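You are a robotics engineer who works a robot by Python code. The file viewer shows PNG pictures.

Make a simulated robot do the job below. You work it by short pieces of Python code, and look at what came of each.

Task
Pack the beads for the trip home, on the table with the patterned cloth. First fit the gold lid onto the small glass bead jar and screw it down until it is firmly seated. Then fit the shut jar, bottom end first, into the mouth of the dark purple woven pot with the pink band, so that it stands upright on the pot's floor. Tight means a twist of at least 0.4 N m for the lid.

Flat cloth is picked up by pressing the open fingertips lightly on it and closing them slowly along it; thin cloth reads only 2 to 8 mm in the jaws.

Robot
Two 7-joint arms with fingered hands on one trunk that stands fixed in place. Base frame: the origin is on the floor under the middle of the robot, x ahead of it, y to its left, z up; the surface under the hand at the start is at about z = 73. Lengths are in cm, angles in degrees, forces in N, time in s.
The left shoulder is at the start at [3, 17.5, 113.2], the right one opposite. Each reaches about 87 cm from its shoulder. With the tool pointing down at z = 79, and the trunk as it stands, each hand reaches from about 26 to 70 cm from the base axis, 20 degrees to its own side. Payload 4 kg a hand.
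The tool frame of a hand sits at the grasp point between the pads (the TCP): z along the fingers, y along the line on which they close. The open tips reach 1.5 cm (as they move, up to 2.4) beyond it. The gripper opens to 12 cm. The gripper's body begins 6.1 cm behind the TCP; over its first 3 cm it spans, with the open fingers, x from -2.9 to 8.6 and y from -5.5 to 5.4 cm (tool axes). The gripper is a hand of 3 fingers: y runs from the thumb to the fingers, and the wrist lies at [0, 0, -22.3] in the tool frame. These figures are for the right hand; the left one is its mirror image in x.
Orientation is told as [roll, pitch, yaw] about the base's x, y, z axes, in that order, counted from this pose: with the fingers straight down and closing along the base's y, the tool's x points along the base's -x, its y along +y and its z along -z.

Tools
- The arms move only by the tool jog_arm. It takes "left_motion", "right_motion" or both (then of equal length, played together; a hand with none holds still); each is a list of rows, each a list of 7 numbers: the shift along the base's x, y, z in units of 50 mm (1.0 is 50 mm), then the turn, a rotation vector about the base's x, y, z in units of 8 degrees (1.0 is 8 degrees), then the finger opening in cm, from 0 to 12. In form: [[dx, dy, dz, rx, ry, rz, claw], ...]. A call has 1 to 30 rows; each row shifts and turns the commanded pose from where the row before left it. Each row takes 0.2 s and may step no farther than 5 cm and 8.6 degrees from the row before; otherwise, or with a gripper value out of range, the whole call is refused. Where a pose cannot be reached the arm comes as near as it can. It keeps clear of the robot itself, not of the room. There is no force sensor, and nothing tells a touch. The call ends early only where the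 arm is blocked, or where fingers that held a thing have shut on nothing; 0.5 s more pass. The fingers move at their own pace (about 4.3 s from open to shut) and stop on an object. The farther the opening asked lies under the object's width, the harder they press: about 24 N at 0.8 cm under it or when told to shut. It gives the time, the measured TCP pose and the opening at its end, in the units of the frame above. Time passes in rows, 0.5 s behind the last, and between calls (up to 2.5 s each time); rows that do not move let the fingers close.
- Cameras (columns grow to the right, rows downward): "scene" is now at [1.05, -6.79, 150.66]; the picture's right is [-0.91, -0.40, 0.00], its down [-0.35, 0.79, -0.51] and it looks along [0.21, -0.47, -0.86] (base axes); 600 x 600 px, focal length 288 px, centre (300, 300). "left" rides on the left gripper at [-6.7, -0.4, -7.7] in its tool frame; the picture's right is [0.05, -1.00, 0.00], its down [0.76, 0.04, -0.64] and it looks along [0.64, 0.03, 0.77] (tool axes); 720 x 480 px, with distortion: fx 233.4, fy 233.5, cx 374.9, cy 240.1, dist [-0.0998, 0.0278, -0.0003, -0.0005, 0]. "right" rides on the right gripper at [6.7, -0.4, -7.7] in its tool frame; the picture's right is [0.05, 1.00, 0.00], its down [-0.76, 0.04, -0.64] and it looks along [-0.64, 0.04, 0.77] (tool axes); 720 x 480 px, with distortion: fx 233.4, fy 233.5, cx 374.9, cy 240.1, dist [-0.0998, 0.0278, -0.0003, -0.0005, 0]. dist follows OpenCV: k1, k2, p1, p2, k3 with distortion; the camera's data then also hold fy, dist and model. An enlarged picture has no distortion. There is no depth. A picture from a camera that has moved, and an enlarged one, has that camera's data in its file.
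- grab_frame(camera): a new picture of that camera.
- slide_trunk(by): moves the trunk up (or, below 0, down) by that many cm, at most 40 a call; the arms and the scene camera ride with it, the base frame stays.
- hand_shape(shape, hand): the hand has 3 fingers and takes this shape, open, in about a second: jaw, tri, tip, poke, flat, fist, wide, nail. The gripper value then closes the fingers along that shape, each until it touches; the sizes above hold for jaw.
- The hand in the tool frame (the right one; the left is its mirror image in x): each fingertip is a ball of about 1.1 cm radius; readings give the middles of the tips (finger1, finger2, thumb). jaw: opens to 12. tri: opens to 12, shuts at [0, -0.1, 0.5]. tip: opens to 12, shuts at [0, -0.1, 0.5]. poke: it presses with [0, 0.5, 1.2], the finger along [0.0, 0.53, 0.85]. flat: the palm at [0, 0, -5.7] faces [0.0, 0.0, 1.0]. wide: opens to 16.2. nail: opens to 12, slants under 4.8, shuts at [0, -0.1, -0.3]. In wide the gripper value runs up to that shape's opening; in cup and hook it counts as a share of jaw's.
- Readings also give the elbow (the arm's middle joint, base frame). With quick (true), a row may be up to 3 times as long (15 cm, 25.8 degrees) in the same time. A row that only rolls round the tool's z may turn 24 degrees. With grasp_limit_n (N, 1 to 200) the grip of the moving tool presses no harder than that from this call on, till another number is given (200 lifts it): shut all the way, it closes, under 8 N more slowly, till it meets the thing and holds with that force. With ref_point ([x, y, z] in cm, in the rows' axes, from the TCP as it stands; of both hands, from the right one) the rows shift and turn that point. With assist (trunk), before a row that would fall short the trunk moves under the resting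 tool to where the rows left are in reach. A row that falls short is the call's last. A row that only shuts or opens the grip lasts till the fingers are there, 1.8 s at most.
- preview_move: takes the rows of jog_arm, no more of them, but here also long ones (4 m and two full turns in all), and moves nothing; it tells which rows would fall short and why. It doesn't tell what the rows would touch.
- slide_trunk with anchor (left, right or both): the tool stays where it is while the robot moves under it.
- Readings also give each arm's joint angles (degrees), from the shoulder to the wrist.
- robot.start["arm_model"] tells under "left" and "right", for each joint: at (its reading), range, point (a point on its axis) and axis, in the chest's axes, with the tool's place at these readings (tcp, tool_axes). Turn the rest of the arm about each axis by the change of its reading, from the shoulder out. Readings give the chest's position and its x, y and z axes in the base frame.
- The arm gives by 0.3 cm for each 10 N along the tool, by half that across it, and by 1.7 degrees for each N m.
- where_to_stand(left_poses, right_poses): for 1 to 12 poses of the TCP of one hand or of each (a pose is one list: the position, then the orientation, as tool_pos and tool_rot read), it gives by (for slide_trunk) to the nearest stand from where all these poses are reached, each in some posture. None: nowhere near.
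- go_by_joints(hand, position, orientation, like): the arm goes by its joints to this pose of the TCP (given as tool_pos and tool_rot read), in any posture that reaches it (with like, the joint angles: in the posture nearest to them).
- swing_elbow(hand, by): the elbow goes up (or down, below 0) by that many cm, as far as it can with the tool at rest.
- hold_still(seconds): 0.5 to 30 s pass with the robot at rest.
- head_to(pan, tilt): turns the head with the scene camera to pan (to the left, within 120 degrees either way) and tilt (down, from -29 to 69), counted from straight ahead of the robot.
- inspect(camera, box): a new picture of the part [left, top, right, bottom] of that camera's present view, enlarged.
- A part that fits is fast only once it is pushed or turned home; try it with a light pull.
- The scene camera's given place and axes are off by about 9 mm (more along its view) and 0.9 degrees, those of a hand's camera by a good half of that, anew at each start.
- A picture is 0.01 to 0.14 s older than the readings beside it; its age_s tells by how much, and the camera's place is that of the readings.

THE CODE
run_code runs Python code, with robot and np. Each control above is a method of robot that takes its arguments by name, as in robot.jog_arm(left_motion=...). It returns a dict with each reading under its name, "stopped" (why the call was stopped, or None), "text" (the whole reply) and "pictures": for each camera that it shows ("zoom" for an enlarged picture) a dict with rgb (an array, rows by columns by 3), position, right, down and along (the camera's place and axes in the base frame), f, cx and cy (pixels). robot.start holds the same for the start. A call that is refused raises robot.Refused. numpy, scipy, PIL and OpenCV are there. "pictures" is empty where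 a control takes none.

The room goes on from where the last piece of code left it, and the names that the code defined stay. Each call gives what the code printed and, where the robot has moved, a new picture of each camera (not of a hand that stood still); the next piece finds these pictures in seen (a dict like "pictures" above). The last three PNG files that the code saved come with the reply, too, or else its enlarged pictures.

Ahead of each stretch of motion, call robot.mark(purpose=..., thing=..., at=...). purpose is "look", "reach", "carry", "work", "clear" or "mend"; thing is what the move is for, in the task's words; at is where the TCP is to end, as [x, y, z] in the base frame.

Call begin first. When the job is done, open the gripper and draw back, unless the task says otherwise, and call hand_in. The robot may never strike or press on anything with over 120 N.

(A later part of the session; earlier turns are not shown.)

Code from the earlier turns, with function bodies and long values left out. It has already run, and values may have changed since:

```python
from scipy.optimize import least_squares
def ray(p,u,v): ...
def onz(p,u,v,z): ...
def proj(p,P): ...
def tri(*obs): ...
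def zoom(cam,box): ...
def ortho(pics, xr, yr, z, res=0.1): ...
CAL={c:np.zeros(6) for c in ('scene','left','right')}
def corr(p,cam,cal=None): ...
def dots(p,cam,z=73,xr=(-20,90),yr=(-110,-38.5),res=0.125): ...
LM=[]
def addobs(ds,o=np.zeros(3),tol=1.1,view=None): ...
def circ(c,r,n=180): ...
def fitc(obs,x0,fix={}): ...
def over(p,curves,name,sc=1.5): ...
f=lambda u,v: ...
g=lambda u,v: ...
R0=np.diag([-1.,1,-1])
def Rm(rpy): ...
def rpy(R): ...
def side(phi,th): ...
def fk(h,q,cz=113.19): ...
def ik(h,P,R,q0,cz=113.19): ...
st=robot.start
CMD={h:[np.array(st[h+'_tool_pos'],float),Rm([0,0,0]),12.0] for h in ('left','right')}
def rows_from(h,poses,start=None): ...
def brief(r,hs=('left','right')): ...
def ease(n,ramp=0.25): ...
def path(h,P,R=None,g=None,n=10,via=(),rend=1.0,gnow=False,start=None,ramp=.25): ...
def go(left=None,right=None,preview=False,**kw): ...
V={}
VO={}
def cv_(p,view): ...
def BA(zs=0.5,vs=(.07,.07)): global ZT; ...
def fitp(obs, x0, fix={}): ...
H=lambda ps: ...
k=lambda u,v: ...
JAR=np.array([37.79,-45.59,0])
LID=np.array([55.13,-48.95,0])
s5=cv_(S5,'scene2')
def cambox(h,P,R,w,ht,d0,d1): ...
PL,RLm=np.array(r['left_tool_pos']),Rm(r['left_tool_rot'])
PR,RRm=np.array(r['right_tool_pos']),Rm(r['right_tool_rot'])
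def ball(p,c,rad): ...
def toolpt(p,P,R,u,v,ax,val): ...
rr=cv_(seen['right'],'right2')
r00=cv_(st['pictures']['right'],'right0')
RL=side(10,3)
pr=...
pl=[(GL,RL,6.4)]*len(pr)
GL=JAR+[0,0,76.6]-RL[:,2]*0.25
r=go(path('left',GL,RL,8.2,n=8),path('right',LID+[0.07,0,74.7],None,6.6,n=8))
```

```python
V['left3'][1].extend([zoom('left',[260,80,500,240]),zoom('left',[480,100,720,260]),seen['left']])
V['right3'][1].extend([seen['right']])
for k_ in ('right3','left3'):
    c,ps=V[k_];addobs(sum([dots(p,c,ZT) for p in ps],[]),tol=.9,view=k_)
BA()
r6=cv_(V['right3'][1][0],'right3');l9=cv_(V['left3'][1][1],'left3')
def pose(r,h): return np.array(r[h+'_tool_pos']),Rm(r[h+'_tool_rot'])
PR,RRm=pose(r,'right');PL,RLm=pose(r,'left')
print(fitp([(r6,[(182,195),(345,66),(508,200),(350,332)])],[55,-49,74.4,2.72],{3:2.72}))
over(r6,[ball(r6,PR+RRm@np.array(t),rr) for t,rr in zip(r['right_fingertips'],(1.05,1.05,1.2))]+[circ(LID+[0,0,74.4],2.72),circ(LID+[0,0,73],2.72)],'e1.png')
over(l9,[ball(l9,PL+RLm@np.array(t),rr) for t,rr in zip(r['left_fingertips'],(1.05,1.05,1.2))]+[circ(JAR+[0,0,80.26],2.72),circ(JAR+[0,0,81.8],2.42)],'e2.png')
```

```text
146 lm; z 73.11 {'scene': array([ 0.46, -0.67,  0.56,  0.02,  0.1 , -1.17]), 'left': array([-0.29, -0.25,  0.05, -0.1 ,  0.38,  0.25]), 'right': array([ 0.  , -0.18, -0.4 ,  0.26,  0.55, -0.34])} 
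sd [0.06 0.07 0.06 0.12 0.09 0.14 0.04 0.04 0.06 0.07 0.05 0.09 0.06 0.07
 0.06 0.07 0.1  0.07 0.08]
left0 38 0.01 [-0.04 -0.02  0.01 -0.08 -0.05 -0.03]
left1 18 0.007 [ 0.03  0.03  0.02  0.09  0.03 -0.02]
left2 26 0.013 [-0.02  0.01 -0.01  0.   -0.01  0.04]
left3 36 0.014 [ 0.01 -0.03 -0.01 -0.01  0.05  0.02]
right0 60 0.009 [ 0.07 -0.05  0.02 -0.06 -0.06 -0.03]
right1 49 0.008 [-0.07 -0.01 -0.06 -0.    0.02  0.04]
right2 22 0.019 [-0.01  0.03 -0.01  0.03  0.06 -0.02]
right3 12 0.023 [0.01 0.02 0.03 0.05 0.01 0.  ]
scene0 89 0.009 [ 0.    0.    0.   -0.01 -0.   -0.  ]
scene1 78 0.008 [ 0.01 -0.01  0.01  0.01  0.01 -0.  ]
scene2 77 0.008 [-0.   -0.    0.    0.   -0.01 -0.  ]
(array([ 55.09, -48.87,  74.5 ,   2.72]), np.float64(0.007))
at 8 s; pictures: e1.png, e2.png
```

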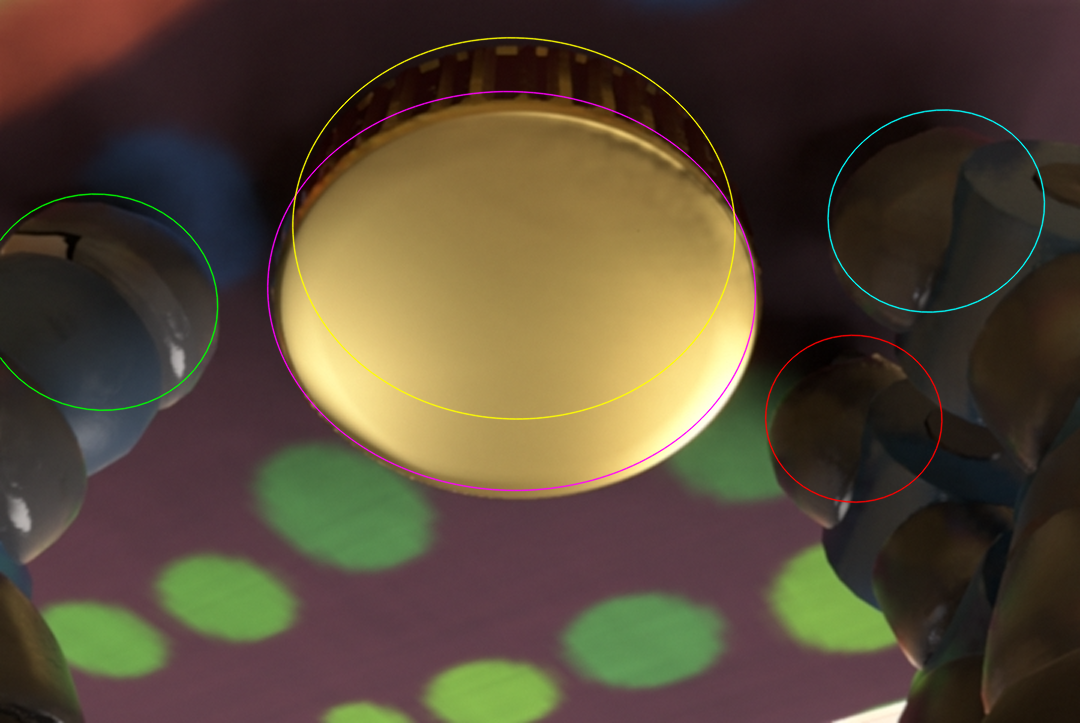

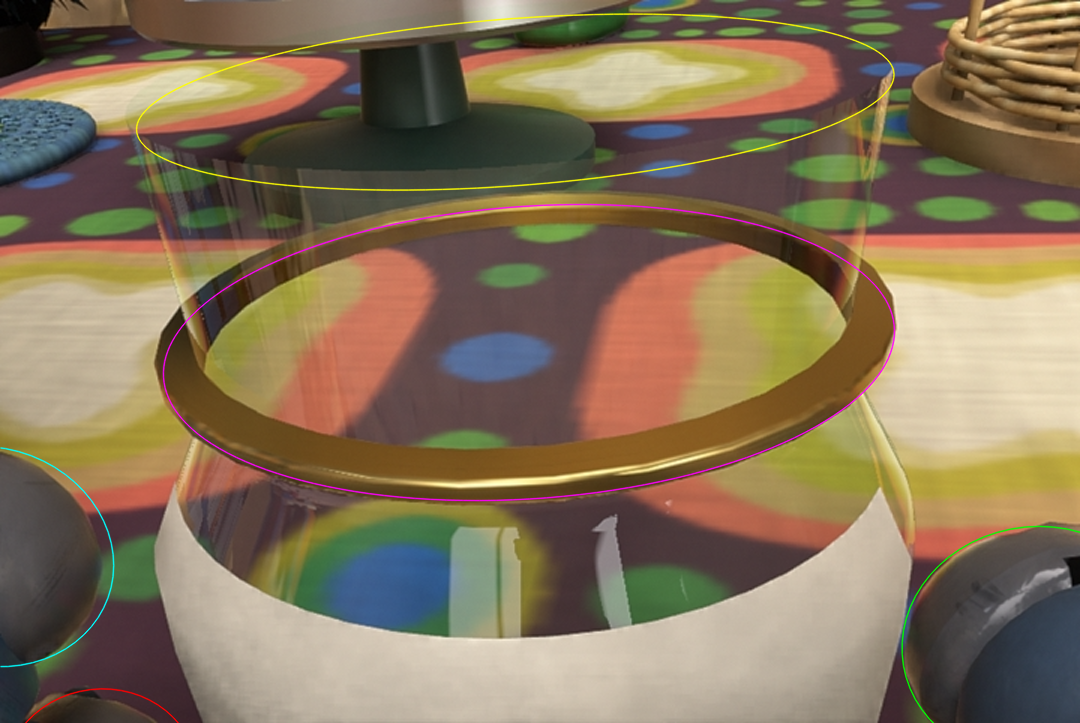

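```python
pl=path('left',GL+[0,0,-0.1],RL,5.4,n=7);pr=path('right',LID+[0.05,0.08,74.63],None,6.2,n=2)
pr+=path('right',pr[-1][0],None,4.3,n=5,start=pr[-1])
r=go(pl,pr)
V['left4']=('left',[zoom('left',[260,80,500,240])]);V['right4']=('right',[zoom('right',[250,150,505,320])])
```

```text
t 9.2 stopped stopped in row 2 (right hand): the held thing left the tool; the commanded pose is now the measured one chest [0.02, 0.16, 103.18]
left [37.81, -45.34, 76.58] [3.5, -87.0, -83.4] w 7.54 [[-1.52, 4.81, 0.53], [1.53, 4.72, 0.47], [0.02, -5.0, 0.27]] [-52.5, 100.1, -12.1, 67.4, -30.9, -61.9, 104.0]
right [55.15, -48.93, 74.65] [0.1, 0.2, 55.1] w 6.53 [[1.42, 4.35, 0.48], [-1.48, 4.29, 0.46], [-0.03, -4.54, 0.27]] [36.0, 62.3, 11.9, 49.1, -31.7, 62.0, -163.0]
left err [0.06 0.   0.07] [ 0.03 -0.18  0.1 ]
right err [-0.03 -0.06  0.02] [-0.11  0.2   0.1 ]
at 9 s; pictures: scene, left, 093_zoom.png, 094_zoom.png
```

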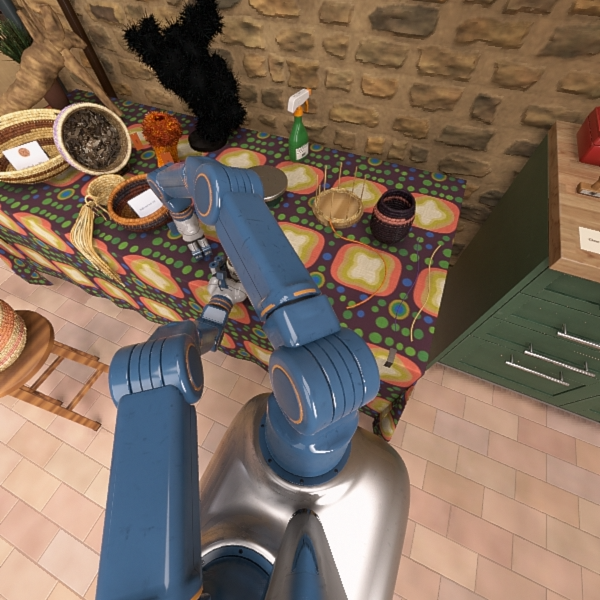

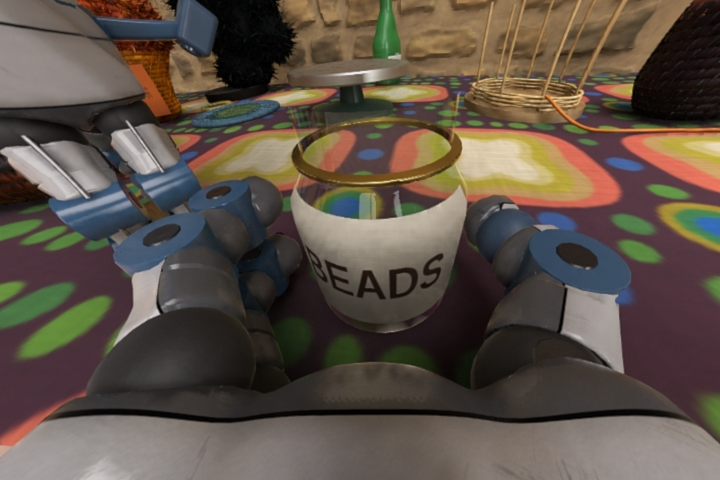

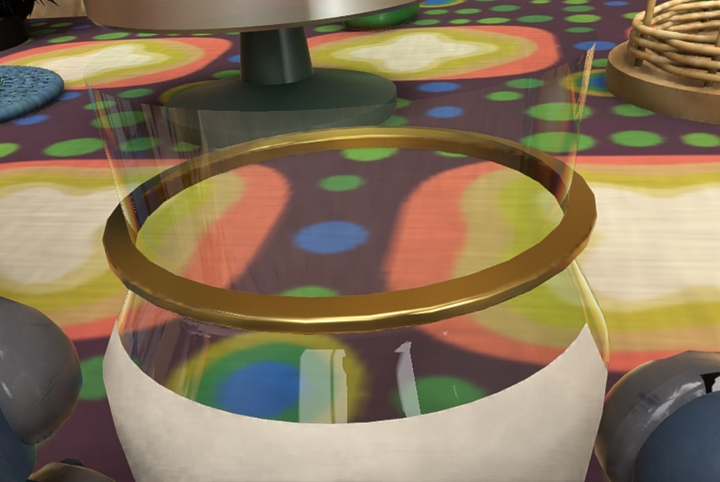

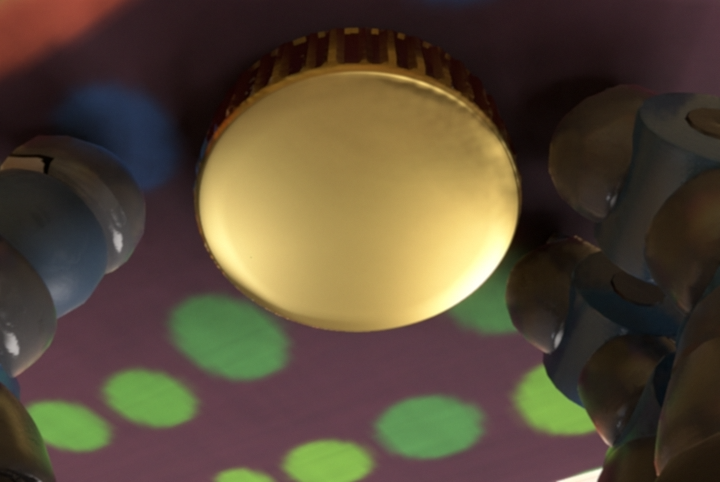

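```python
VO['right4']=VO['right3']*0
r7=cv_(V['right4'][1][0],'right4')
c=fitp([(r7,[(195,197),(358,62),(522,197),(362,330)])],[55,-49,74.4,2.72],{3:2.72});print(c)
CMD['right']=[np.array([55.14,-48.94,74.66]),Rm([0.0,0.1,55.05]),6.5]
CMD['left']=[np.array([37.79,-45.34,76.55]),RL,7.5]
robot.mark(purpose='reach',thing='gold lid and bead jar',at=[55.0,-48.8,74.7])
p=np.array([55.02,-48.82,74.72])
pr=[(p,Rm([0,0,55]),6.5),(p,Rm([0,0,55]),4.2),(p,Rm([0,0,55]),4.2)]
q=CMD['left'][0]+[0.03,0,-0.08]
pl=[(q,RL,7.0),(q,RL,5.3),(q,RL,5.3)]
r=go(pl,pr)
V['left5']=('left',[zoom('left',[260,80,500,240])]);V['right5']=('right',[zoom('right',[250,150,505,320])])
```

```text
(array([ 54.95, -48.8 ,  74.46,   2.72]), np.float64(0.007))
t 11.2 stopped None chest [0.03, 0.16, 103.18]
left [37.84, -45.34, 76.55] [3.3, -87.0, -83.2] w 5.74 [[-1.49, 3.97, 0.5], [1.43, 3.8, 0.53], [0.0, -4.02, 0.31]] [-52.4, 100.2, -12.2, 67.3, -31.0, -61.8, 104.1]
right [55.03, -48.8, 74.81] [0.1, 0.2, 55.1] w 4.59 [[1.51, 3.51, 0.51], [-1.57, 3.21, 0.44], [-0.02, -3.3, 0.29]] [36.0, 61.7, 11.9, 50.3, -31.8, 61.5, -162.6]
left err [0.02 0.   0.08] [ 0.03 -0.17  0.1 ]
right err [0.01 0.02 0.09] [-0.11  0.2   0.1 ]
at 11 s; pictures: scene, right, left, 097_zoom.png, 098_zoom.png
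```

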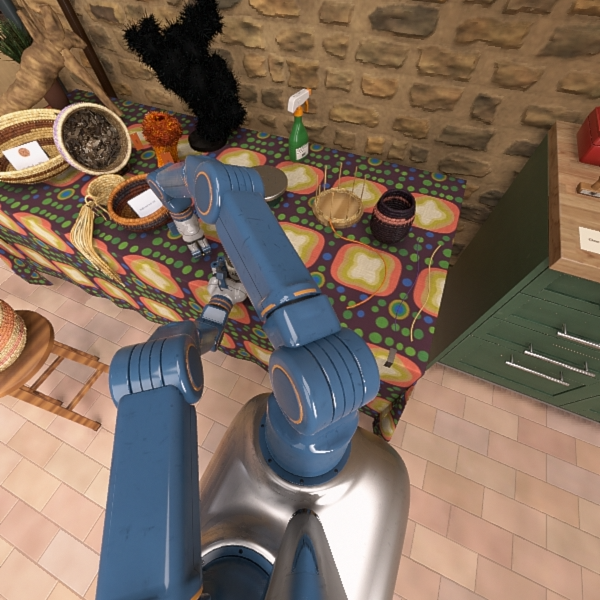

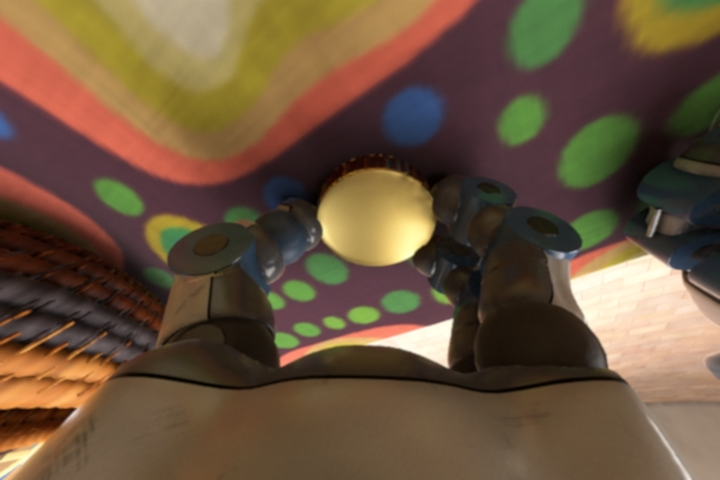

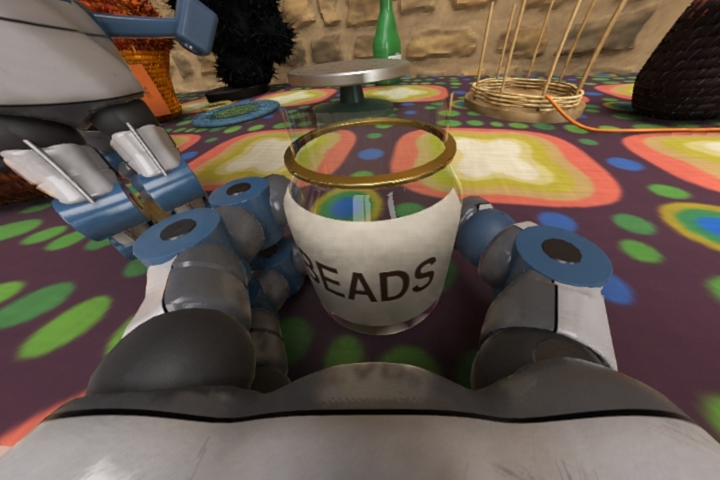

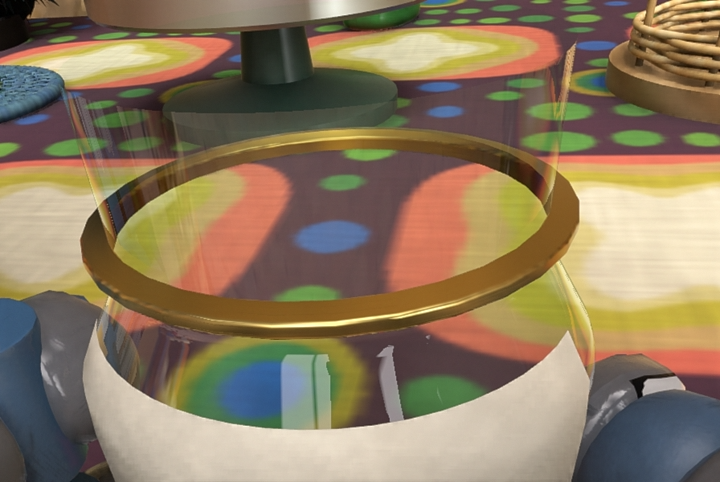

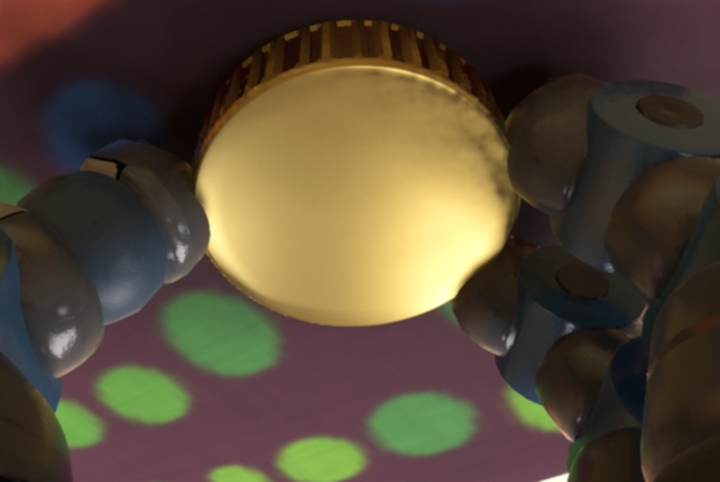

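```python
r8=cv_(V['right5'][1][0],'right5');l10=cv_(V['left5'][1][0],'left3');l9=cv_(V['left4'][1][0],'left3')
print('lid',fitp([(r8,[(194,185),(358,58),(520,205),(362,326),(250,295),(430,314)])],[55,-49,74.4,2.72],{3:2.72}))
print('collar before',fitp([(l9,[(103,242),(597,208),(390,127),(340,322)])],[37.8,-45.6,80.3,2.72],{3:2.72}))
c=fitp([(l10,[(80,250),(579,207),(370,128),(320,326)])],[37.8,-45.6,80.3,2.72],{3:2.72});print('collar now',c)
JAR=np.array([c[0][0],c[0][1],0])
robot.mark(purpose='carry',thing='gold lid',at=[float(JAR[0]),float(JAR[1]),82.6])
P0=CMD['right'][0]
pr=path('right',JAR+[0,0,84.6],None,4.1,n=16,via=[P0+[0,0,10],P0+[0,0,13],JAR+[4,0,87]])
print(np.array([p[0] for p in pr]))
r=go(None,pr)
V['left6']=('left',[zoom('left',[240,10,510,190]),zoom('left',[260,180,500,340])]);V['right6']=('right',[zoom('right',[250,110,505,280])])
```

```text
lid (array([ 54.68, -48.61,  74.65,   2.72]), np.float64(0.018))
collar before (array([ 37.81, -45.56,  80.37,   2.72]), np.float64(0.006))
collar now (array([ 38.04, -45.41,  80.37,   2.72]), np.float64(0.003))
[[ 55.02 -48.82  74.99]
 [ 55.02 -48.82  75.81]
 [ 55.01 -48.82  77.17]
 [ 54.93 -48.8   79.08]
 [ 54.64 -48.72  81.24]
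 [ 53.9  -48.54  83.28]
 [ 52.49 -48.18  84.88]
 [ 50.59 -47.72  85.82]
 [ 48.51 -47.24  86.25]
 [ 46.39 -46.77  86.36]
 [ 44.25 -46.32  86.25]
 [ 42.13 -45.91  85.94]
 [ 40.3  -45.62  85.51]
 [ 39.02 -45.46  85.08]
 [ 38.27 -45.41  84.73]
 [ 38.04 -45.41  84.6 ]]
t 14.7 stopped None chest [0.02, 0.15, 103.18]
left [37.83, -45.34, 76.55] [3.2, -86.9, -83.0] w 5.74 [[-1.49, 3.97, 0.5], [1.43, 3.8, 0.53], [0.0, -4.02, 0.31]] [-52.4, 100.2, -12.2, 67.3, -31.0, -61.8, 104.1]
right [37.89, -45.5, 84.65] [0.0, 0.2, 55.1] w 4.59 [[1.4, 3.5, 0.44], [-1.57, 3.21, 0.44], [-0.02, -3.3, 0.29]] [44.8, 23.8, 11.7, 104.7, -31.1, 44.4, -158.7]
left err [0.01 0.   0.08] [ 0.12 -0.15  0.2 ]
right err [-0.15 -0.09  0.05] [-0.16  0.11  0.1 ]
at 15 s; pictures: scene, right, 101_zoom.png, 102_zoom.png, 103_zoom.png
```

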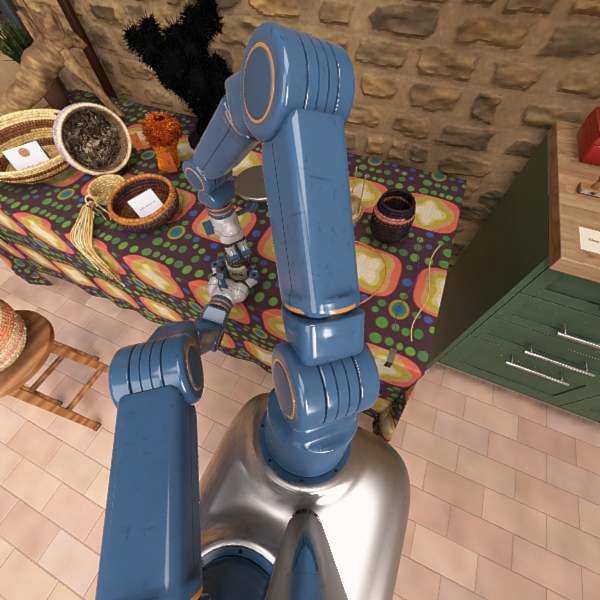

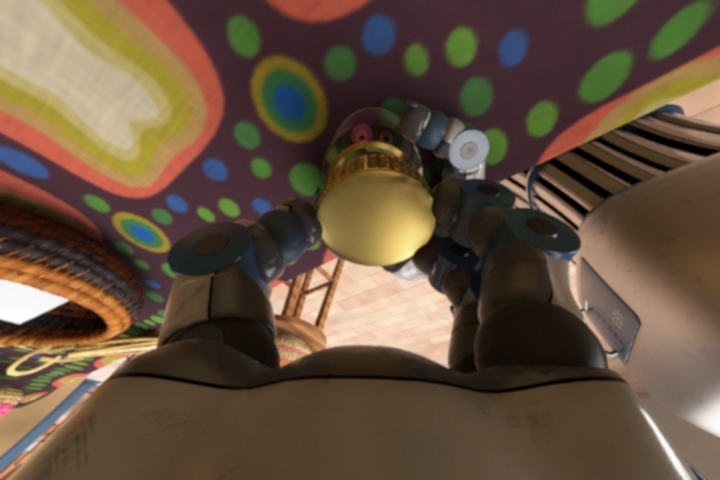

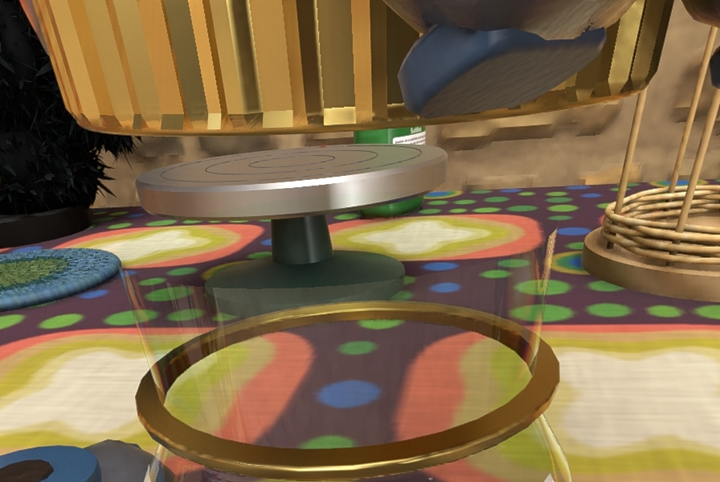

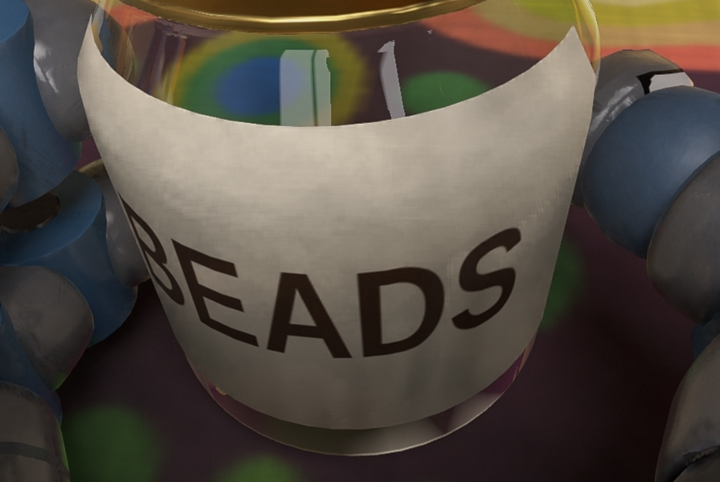

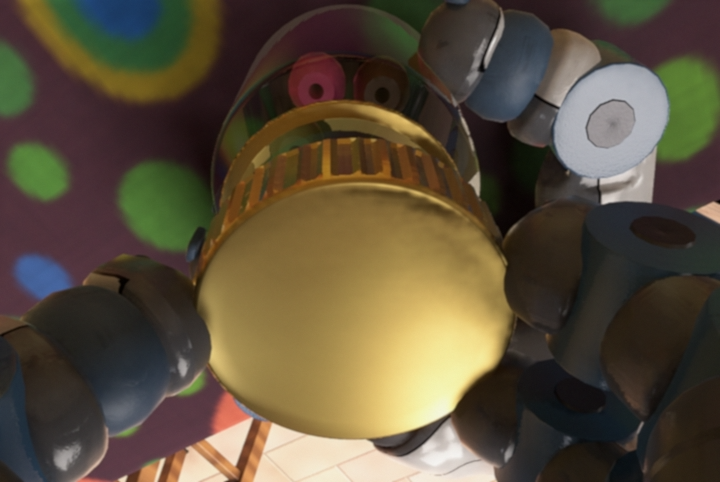

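```python
V['left6'][1].extend([zoom('left',[480,100,720,260]),robot.grab_frame(camera='left')['pictures']['left']]);V['right6'][1].extend([zoom('right',[90,0,390,200]),zoom('right',[360,0,660,200]),seen['right']])
for k_ in ('right6','left6'):
    c,ps=V[k_];addobs(sum([dots(p,c,ZT) for p in ps],[]),tol=.9,view=k_)
BA()
def axis(v): a=np.array([np.tan(np.radians(v[3])),np.tan(np.radians(v[4])),1]);return a/np.linalg.norm(a)
def circ3(v,h,rad,n=240):
    a=axis(v);e1=np.cross([0,1,0],a);e1/=np.linalg.norm(e1);e2=np.cross(a,e1);t=np.linspace(0,2*np.pi,n)[:,None]
    return np.array(v[:3])+h*a+rad*(np.cos(t)*e1+np.sin(t)*e2)
def fit5(items,x0,ts=10):
    RS=[[ray(p,u,w) for u,w in ps] for p,h,rad,ps in items]
    def res(v):
        o=[];a=axis(v)
        for (p,h,rad,ps),rs in zip(items,RS):
            if h is not None: C=circ3(v,h,rad,721)
            for oo,d in rs:
                if h is None:
                    n=np.cross(d,a);o.append(abs((v[:3]-oo)@n)/np.linalg.norm(n)-rad)
                else:
                    i=np.linalg.norm(np.cross(C[:-1]-oo,d),axis=1).argmin();t=C[i+1]-C[i-1 if i else -2];n=np.cross(d,t);n/=np.linalg.norm(n);o.append((C[i]-oo)@n)
        return np.r_[np.array(o)/.02,v[3]/ts,v[4]/ts]
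    s=least_squares(res,np.array(x0,float));return s.x,np.sqrt(np.diag(np.linalg.inv(s.jac.T@s.jac))),s.fun[:-2]*.02
la,lb=[cv_(p,'left6') for p in V['left6'][1][:2]];ra=cv_(V['right6'][1][0],'right6')
li=[(la,-1.42,2.66,[(120,133),(200,135),(300,133),(400,124),(500,113),(600,100)]),(la,None,2.73,[(30,10),(65,108),(672,10),(657,72)])]
ri=[(ra,-0.03,2.7,[(194,300),(358,173),(362,439),(250,405),(430,424),(250,205),(460,205)]),(ra,-1.38,2.72,[(358,137),(280,156),(430,157)])]
lv=fit5(li+ri,[37.7,-45.3,84.5,0,0]);print('lid',lv);print('lid R only',fit5(ri,[37.7,-45.3,84.5,0,0]));print('lid L only',fit5(li,[37.7,-45.3,84.5,0,0]))
ji=[(la,0,2.72,[(135,400),(560,368),(370,301),(340,466),(230,322),(490,314)]),(ra,-0.08,2.72,[(340,99),(262,128),(420,127)]),(lb,-7.15,3.1,[(360,456),(250,432),(470,421)]),(ra,-7.1,3.15,[(340,4),(280,28),(400,22)])]
jv=fit5(ji,[38,-45.4,80.37,0,0]);print('jar',jv)
cs=[circ3(lv[0],0,2.7),circ3(lv[0],-1.42,2.7),circ3(jv[0],0,2.72),circ3(jv[0],1.52,2.42),circ3(jv[0],-7.15,3.12)]
over(la,cs,'f1.png');over(lb,cs,'f2.png');over(ra,cs,'f3.png')
```

```text
161 lm; z 73.12 {'scene': array([ 0.46, -0.69,  0.56,  0.05,  0.08, -1.16]), 'left': array([-0.3 , -0.27,  0.04, -0.09,  0.39,  0.24]), 'right': array([-0.01, -0.15, -0.42,  0.25,  0.55, -0.34])} 
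sd [0.06 0.07 0.06 0.11 0.09 0.14 0.04 0.04 0.05 0.07 0.04 0.08 0.06 0.06
 0.05 0.06 0.09 0.06 0.07]
left0 38 0.009 [-0.04 -0.01  0.01 -0.08 -0.04 -0.04]
left1 18 0.007 [ 0.03  0.03  0.02  0.09  0.03 -0.03]
left2 36 0.017 [-0.02  0.03  0.   -0.01 -0.03  0.04]
left3 41 0.014 [ 0.02 -0.03 -0.   -0.02  0.03  0.02]
left6 43 0.018 [-0.01 -0.03 -0.03  0.01  0.04  0.02]
right0 60 0.01 [ 0.06 -0.07  0.04 -0.06 -0.07 -0.03]
right1 49 0.008 [-0.08 -0.03 -0.04 -0.01  0.02  0.03]
right2 22 0.018 [-0.01  0.02  0.    0.03  0.05 -0.03]
right3 12 0.022 [ 0.02  0.01  0.02  0.04  0.01 -0.01]
right6 24 0.015 [ 0.01  0.06 -0.05  0.01  0.03  0.04]
scene0 89 0.008 [-0.    0.    0.   -0.01 -0.   -0.  ]
scene1 78 0.008 [ 0.01 -0.01  0.    0.01  0.01 -0.01]
scene2 77 0.008 [-0.   -0.    0.    0.   -0.01 -0.  ]
lid (array([ 37.66, -45.4 ,  84.35,  -0.39,   0.28]), array([0.01, 0.01, 0.02, 0.33, 0.45]), array([ 0.01, -0.01, -0.02, -0.01, -0.  ,  0.  ,  0.01, -0.03,  0.01,
        0.01, -0.02, -0.  , -0.03,  0.01, -0.02, -0.02,  0.01, -0.01,
       -0.  ,  0.03]))
lid R only (array([ 37.68, -45.41,  84.36,   0.33,  -0.63]), array([0.02, 0.02, 0.04, 0.72, 0.63]), array([-0.  ,  0.  , -0.01,  0.01,  0.  ,  0.01, -0.01, -0.02, -0.  ,
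        0.02]))
lid L only (array([ 37.64, -45.36,  84.43,  -0.79,   2.37]), array([0.02, 0.04, 0.06, 0.48, 1.55]), array([ 0.  ,  0.  , -0.01,  0.  ,  0.01, -0.01,  0.01, -0.01,  0.  ,
       -0.  ]))
jar (array([ 38.  , -45.39,  80.41,  -0.35,   0.04]), array([0.01, 0.01, 0.01, 0.18, 0.13]), array([ 0.04, -0.01,  0.02,  0.03,  0.01,  0.  , -0.  ,  0.02,  0.04,
        0.02, -0.02, -0.02, -0.02, -0.02,  0.03]))
at 15 s; pictures: f1.png, f2.png, f3.png
```

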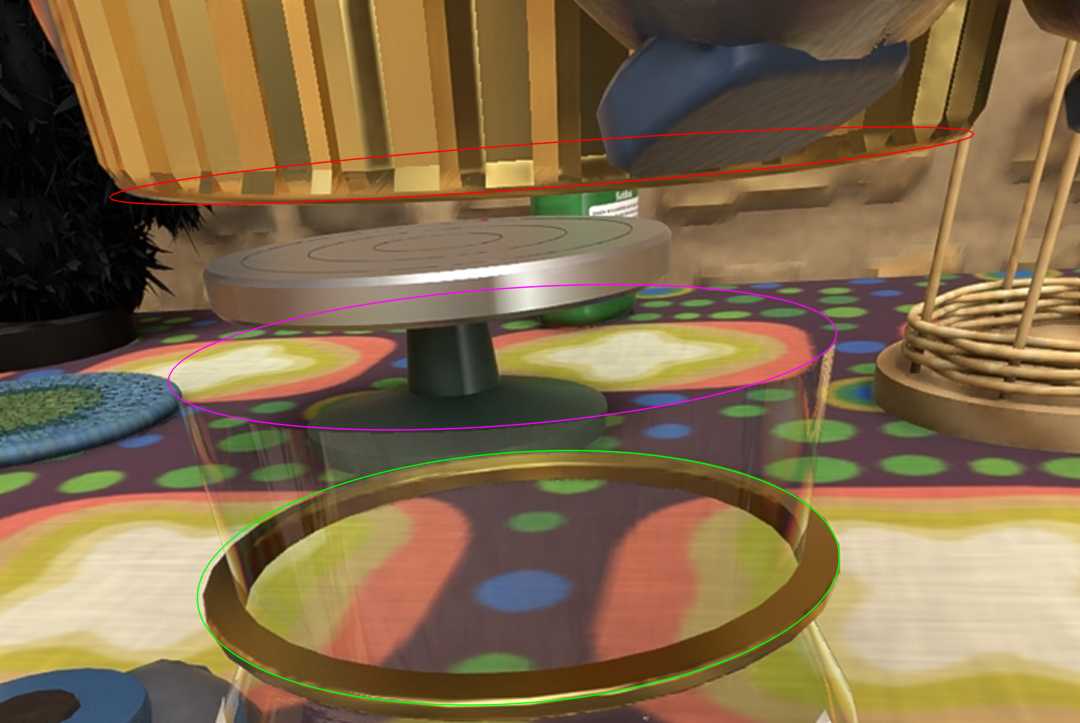

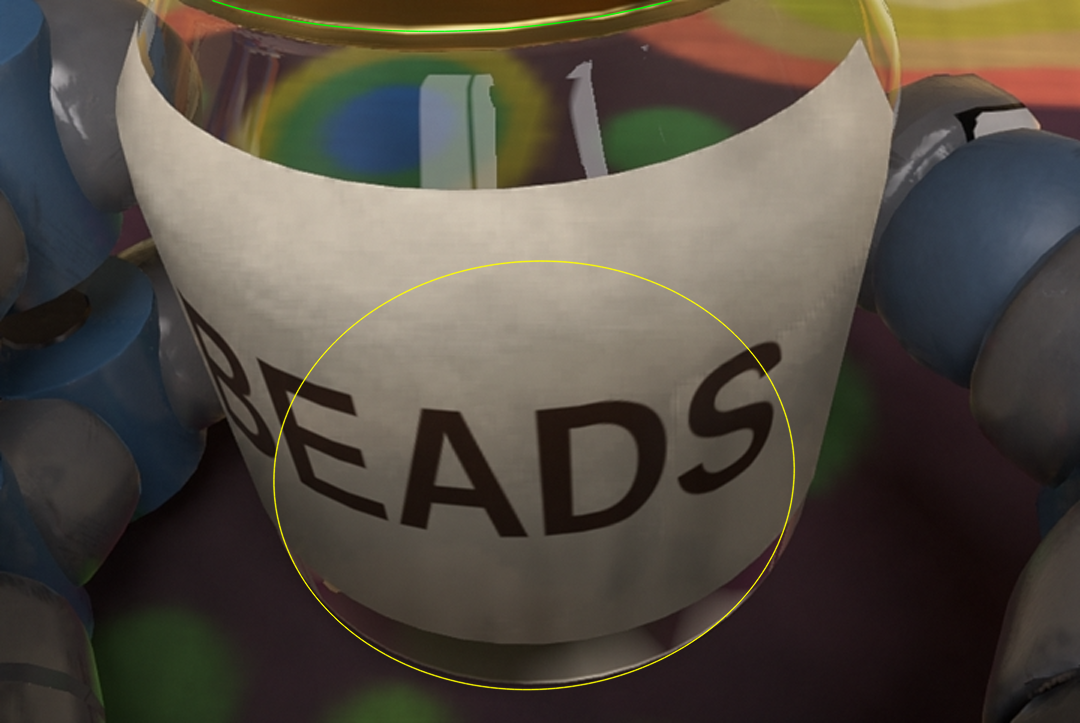

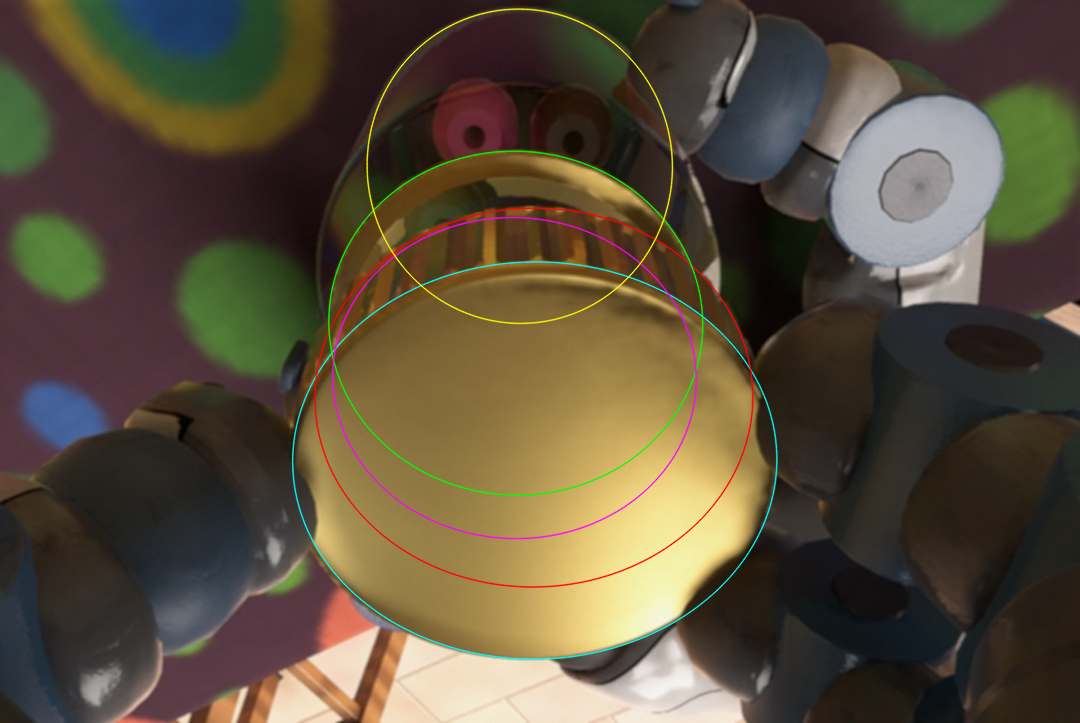

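```python
JAR=np.array([38.0,-45.39,0])
P0=CMD['right'][0];P1=P0+[0.34,0.01,-2.1]
robot.mark(purpose='carry',thing='gold lid',at=[38.26,-45.49,82.55])
r=go(path('left',CMD['left'][0],None,4.8,n=8,gnow=True),path('right',P1,None,4.1,n=8,via=[P0+[0.34,0.01,-0.1],P0+[0.34,0.01,-0.6]]))
def shot(i):
    V[f'left{i}']=('left',[zoom('left',[240,30,510,210]),zoom('left',[260,180,500,340])]);V[f'right{i}']=('right',[zoom('right',[250,110,505,280])])
    VO[f'left{i}']=VO['left6']
shot(7)
```

```text
t 16.4 stopped None chest [0.01, 0.16, 103.18]
left [37.84, -45.32, 76.56] [3.3, -86.9, -83.1] w 5.64 [[-1.49, 3.97, 0.5], [1.43, 3.8, 0.53], [-0.03, -3.9, 0.25]] [-52.4, 100.2, -12.1, 67.3, -30.9, -61.9, 104.0]
right [38.3, -45.27, 82.58] [0.1, 0.0, 55.2] w 4.61 [[1.65, 3.5, 0.58], [-1.49, 3.18, 0.36], [-0.02, -3.3, 0.29]] [44.4, 26.5, 10.9, 104.3, -32.5, 42.5, -157.3]
left err [0.02 0.02 0.09] [ 0.12 -0.16  0.2 ]
right err [-0.08  0.13  0.08] [0.06 0.08 0.2 ]
at 16 s; pictures: scene, right, 110_zoom.png, 111_zoom.png, 112_zoom.png
```

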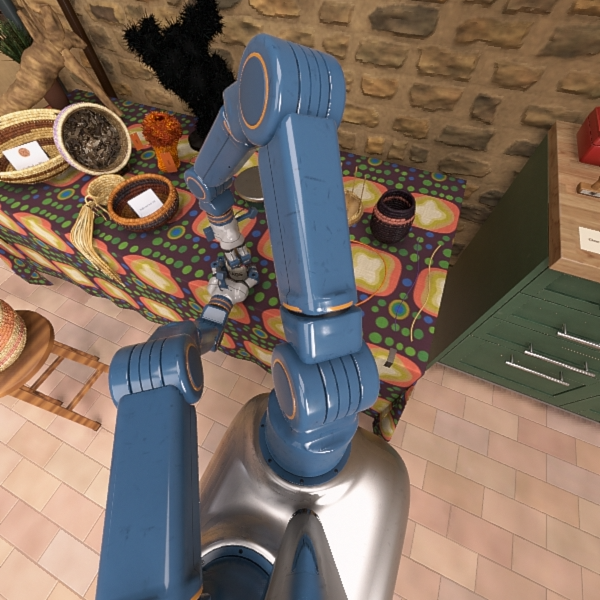

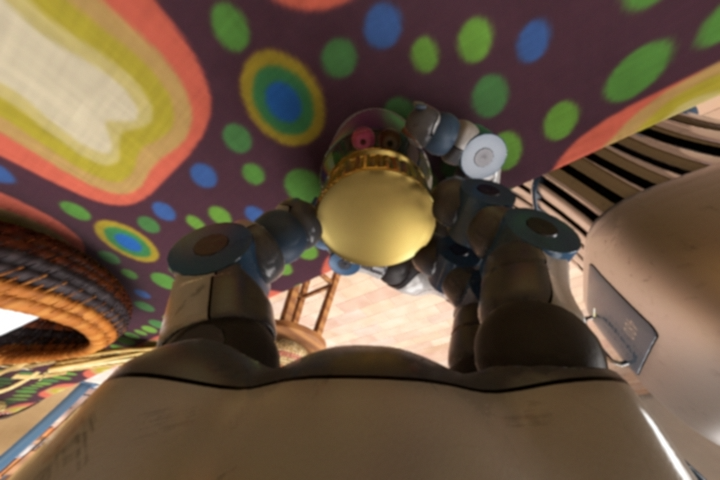

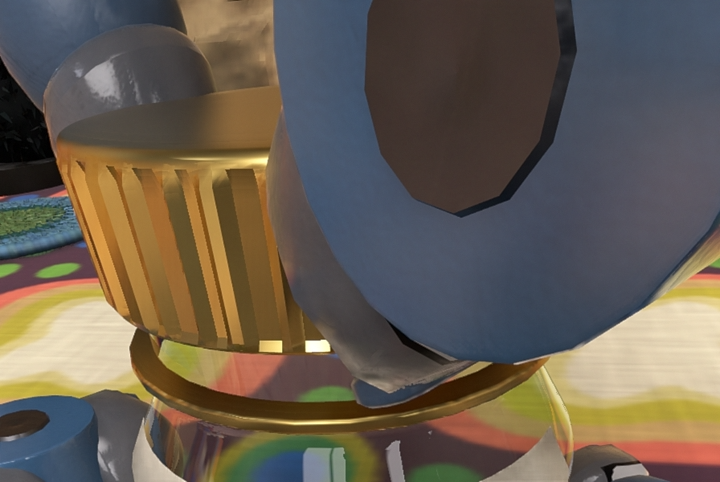

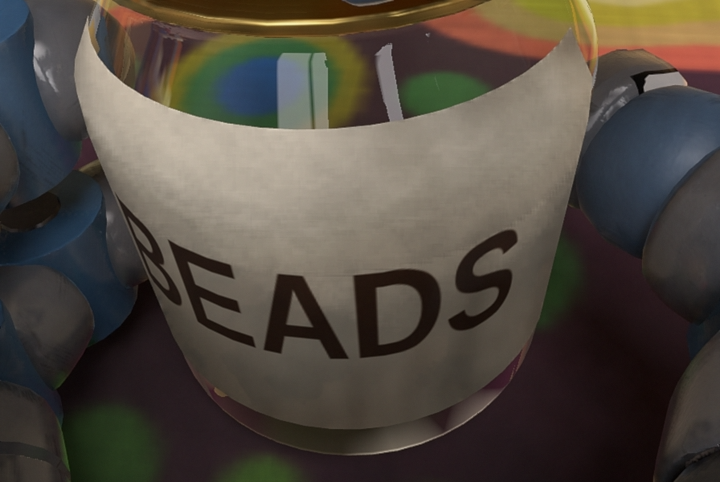

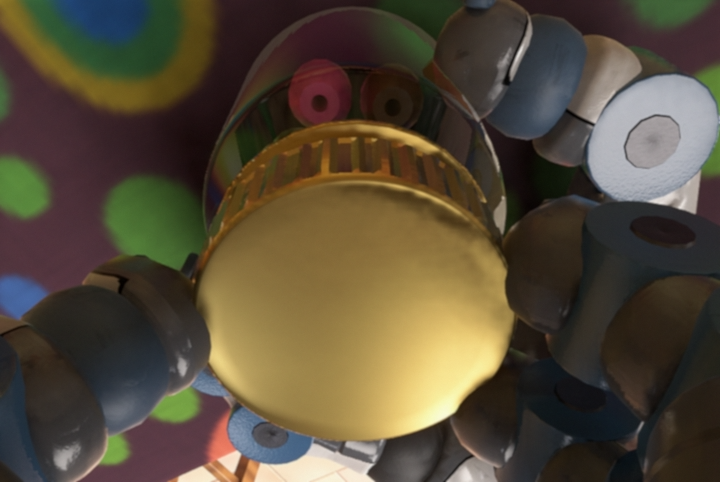

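```python
def fixedL(p,ref=None):
    q=dict(p);b=ref or la
    for k in ('position','right','down','along'): q[k]=b[k]
    return q
l_=fixedL(V['left7'][1][0]);r_=cv_(V['right7'][1][0],'right7')
li=[(l_,-1.42,2.68,[(200,349),(280,354),(150,337)]),(l_,None,2.73,[(60,170),(105,295)]),(l_,0,2.66,[(250,87),(130,106)])]
lv2=fit5(li,[38,-45.4,82.3,0,0],ts=.5);print(lv2)
print(fit5([(l_,0,2.72,[(130,352),(340,420)]),(l_,-.17,2.7,[(340,433),(200,414),(480,405)])],[38,-45.4,80.4,0,0],ts=.3))
cs=[circ([38.02,-45.38,82.3],2.7),circ([38.02,-45.38,80.88],2.7),circ([38.02,-45.38,80.4],2.72)]
over(l_,cs,'g1.png');over(r_,cs,'g2.png')
PR,RRm=pose(r,'right');rr=cv_(seen['right'],'right7')
for u,v,x in ((488,189,2.8),(541,227,2.95),(208,247,1.5)): print(toolpt(rr,PR,RRm,u,v,0,x))
print(la['position'],np.linalg.norm(la['position'][:2]-JAR[:2]))
```

```text
(array([ 37.79, -45.04,  82.6 ,   0.2 ,   0.04]), array([0.08, 0.11, 0.03, 0.46, 0.46]), array([-0.  ,  0.02, -0.02, -0.  , -0.01, -0.  ,  0.  ]))
(array([ 37.93, -45.33,  80.47,  -0.08,   0.04]), array([0.07, 0.11, 0.08, 0.3 , 0.3 ]), array([-0.01, -0.02, -0.01,  0.02,  0.01]))
[ 2.8   4.04 -1.06]
[ 2.95  4.61 -3.44]
[ 1.5  -4.97 -3.31]
[ 36.32 -38.07  83.15] 7.514079613211737
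at 16 s; pictures: g1.png, g2.png
```

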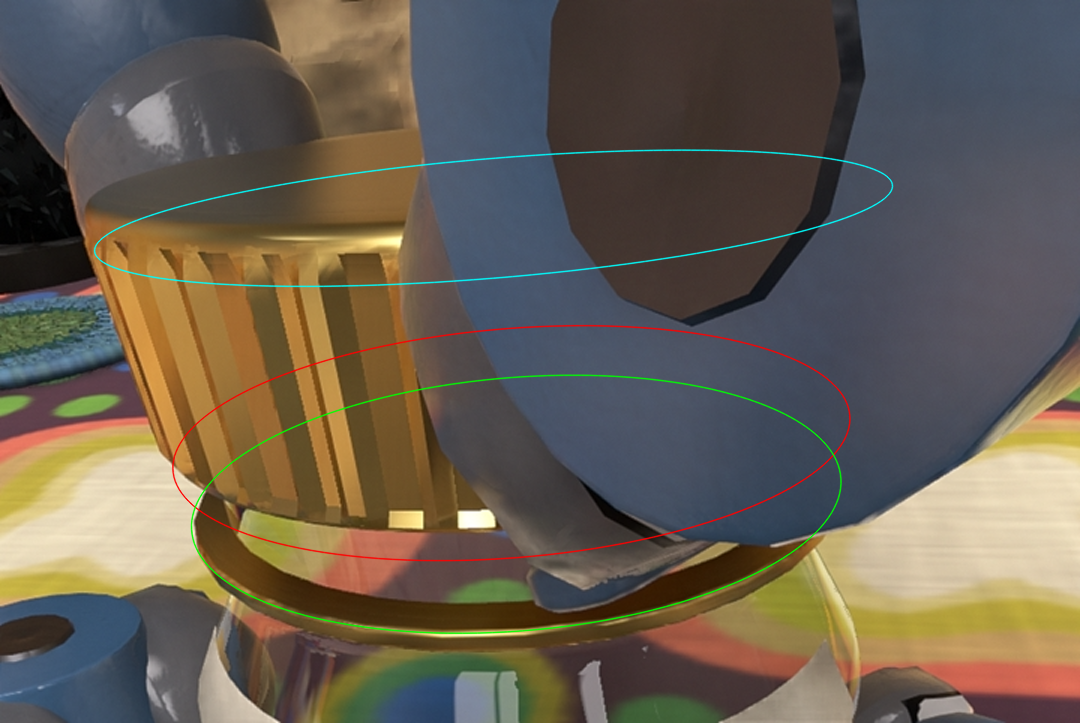

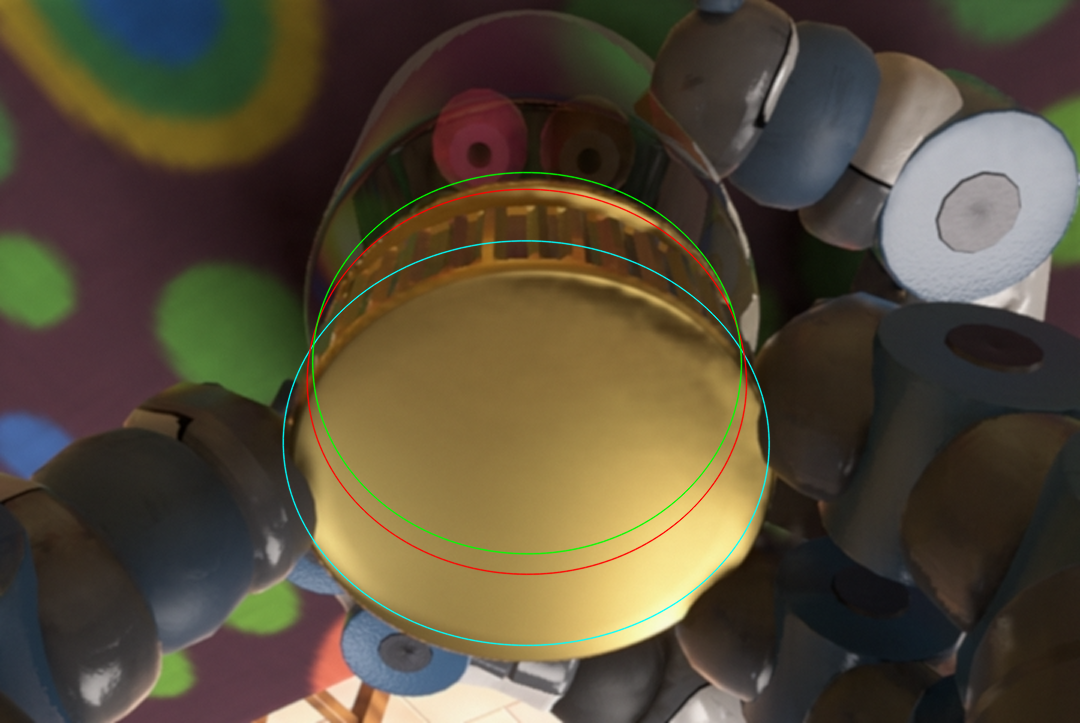

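```python
def register(ps,cam,ps_=(.5,.3)):
    ds=sum([dots(p,cam,ZT) for p in ps],[]);M=[]
    for d in ds:
        c=[l for l in LM if l['col']==d['col'] and np.linalg.norm(l['P'][:2]-d['P'][:2])<.9]
        if c: M.append((d,c[0]['P']))
    def res(x):
        e=np.array([(onz(corr(d['p'],cam,{cam:CAL[cam]+x}),*d['uv'],ZT)-P)[:2] for d,P in M]).ravel()/.03
        return np.r_[np.sign(e)*np.sqrt(2*(np.sqrt(1+e*e)-1)),x[:3]/ps_[0],x[3:]/ps_[1]]
    s=least_squares(res,np.zeros(6));p=ps[0];R=np.stack([p['right'],p['down'],p['along']],1)
    print(cam,len(M),'dots; rot(base)',R@s.x[:3],'shift(base)',R@s.x[3:],'sd',np.sqrt(np.diag(np.linalg.inv(s.jac.T@s.jac))),'med',round(np.median(np.abs(s.fun[:-6]))*.03,3))
    return s.x
V['right7'][1].extend([zoom('right',[90,0,390,200]),zoom('right',[360,0,660,200]),zoom('right',[0,120,300,320]),seen['right']])
x6=register(V['right6'][1],'right');VO['right7']=register(V['right7'][1],'right')
r_=cv_(V['right7'][1][0],'right7')
print(r_['position']-corr(V['right6'][1][0],'right',{'right':CAL['right']+x6})['position'])
ri=[(r_,-0.03,2.7,[(194,300),(358,172),(362,439),(250,405),(430,424),(250,204),(460,204)]),(r_,-1.38,2.72,[(358,137),(280,156),(430,157)])]
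print('lid',fit5(li+ri,[38,-45.4,82.3,0,0],ts=2))
print('jar',fit5([(l_,0,2.72,[(130,352),(340,420)]),(l_,-.17,2.7,[(340,433),(200,414),(480,405)]),(r_,-.08,2.72,[(355,119),(280,139),(430,141)]),(r_,-7.1,3.15,[(350,6),(280,31),(420,33)])],[38,-45.4,80.4,0,0],ts=1))
```

```text
right 39 dots; rot(base) [0.06 0.01 0.09] shift(base) [ 0.01  0.03 -0.02] sd [0.07 0.04 0.03 0.02 0.02 0.02] med 0.01
right 48 dots; rot(base) [0.   0.01 0.05] shift(base) [ 0.01 -0.07  0.02] sd [0.05 0.03 0.02 0.02 0.02 0.01] med 0.012
[ 0.4   0.15 -1.93]
lid (array([ 37.99, -45.3 ,  82.53,  -0.03,   1.03]), array([0.01, 0.01, 0.01, 0.41, 0.27]), array([-0.01,  0.01, -0.03, -0.02, -0.02, -0.01, -0.02,  0.01, -0.02,
       -0.01,  0.04,  0.  , -0.03,  0.01,  0.01,  0.02,  0.05]))
jar (array([ 37.99, -45.33,  80.51,  -1.24,   0.77]), array([0.02, 0.01, 0.02, 0.21, 0.17]), array([ 0.05, -0.02, -0.01,  0.02,  0.  , -0.  , -0.  ,  0.05, -0.02,
        0.01,  0.01]))
at 16 s; pictures: 114_zoom.png, 115_zoom.png, 116_zoom.png
```

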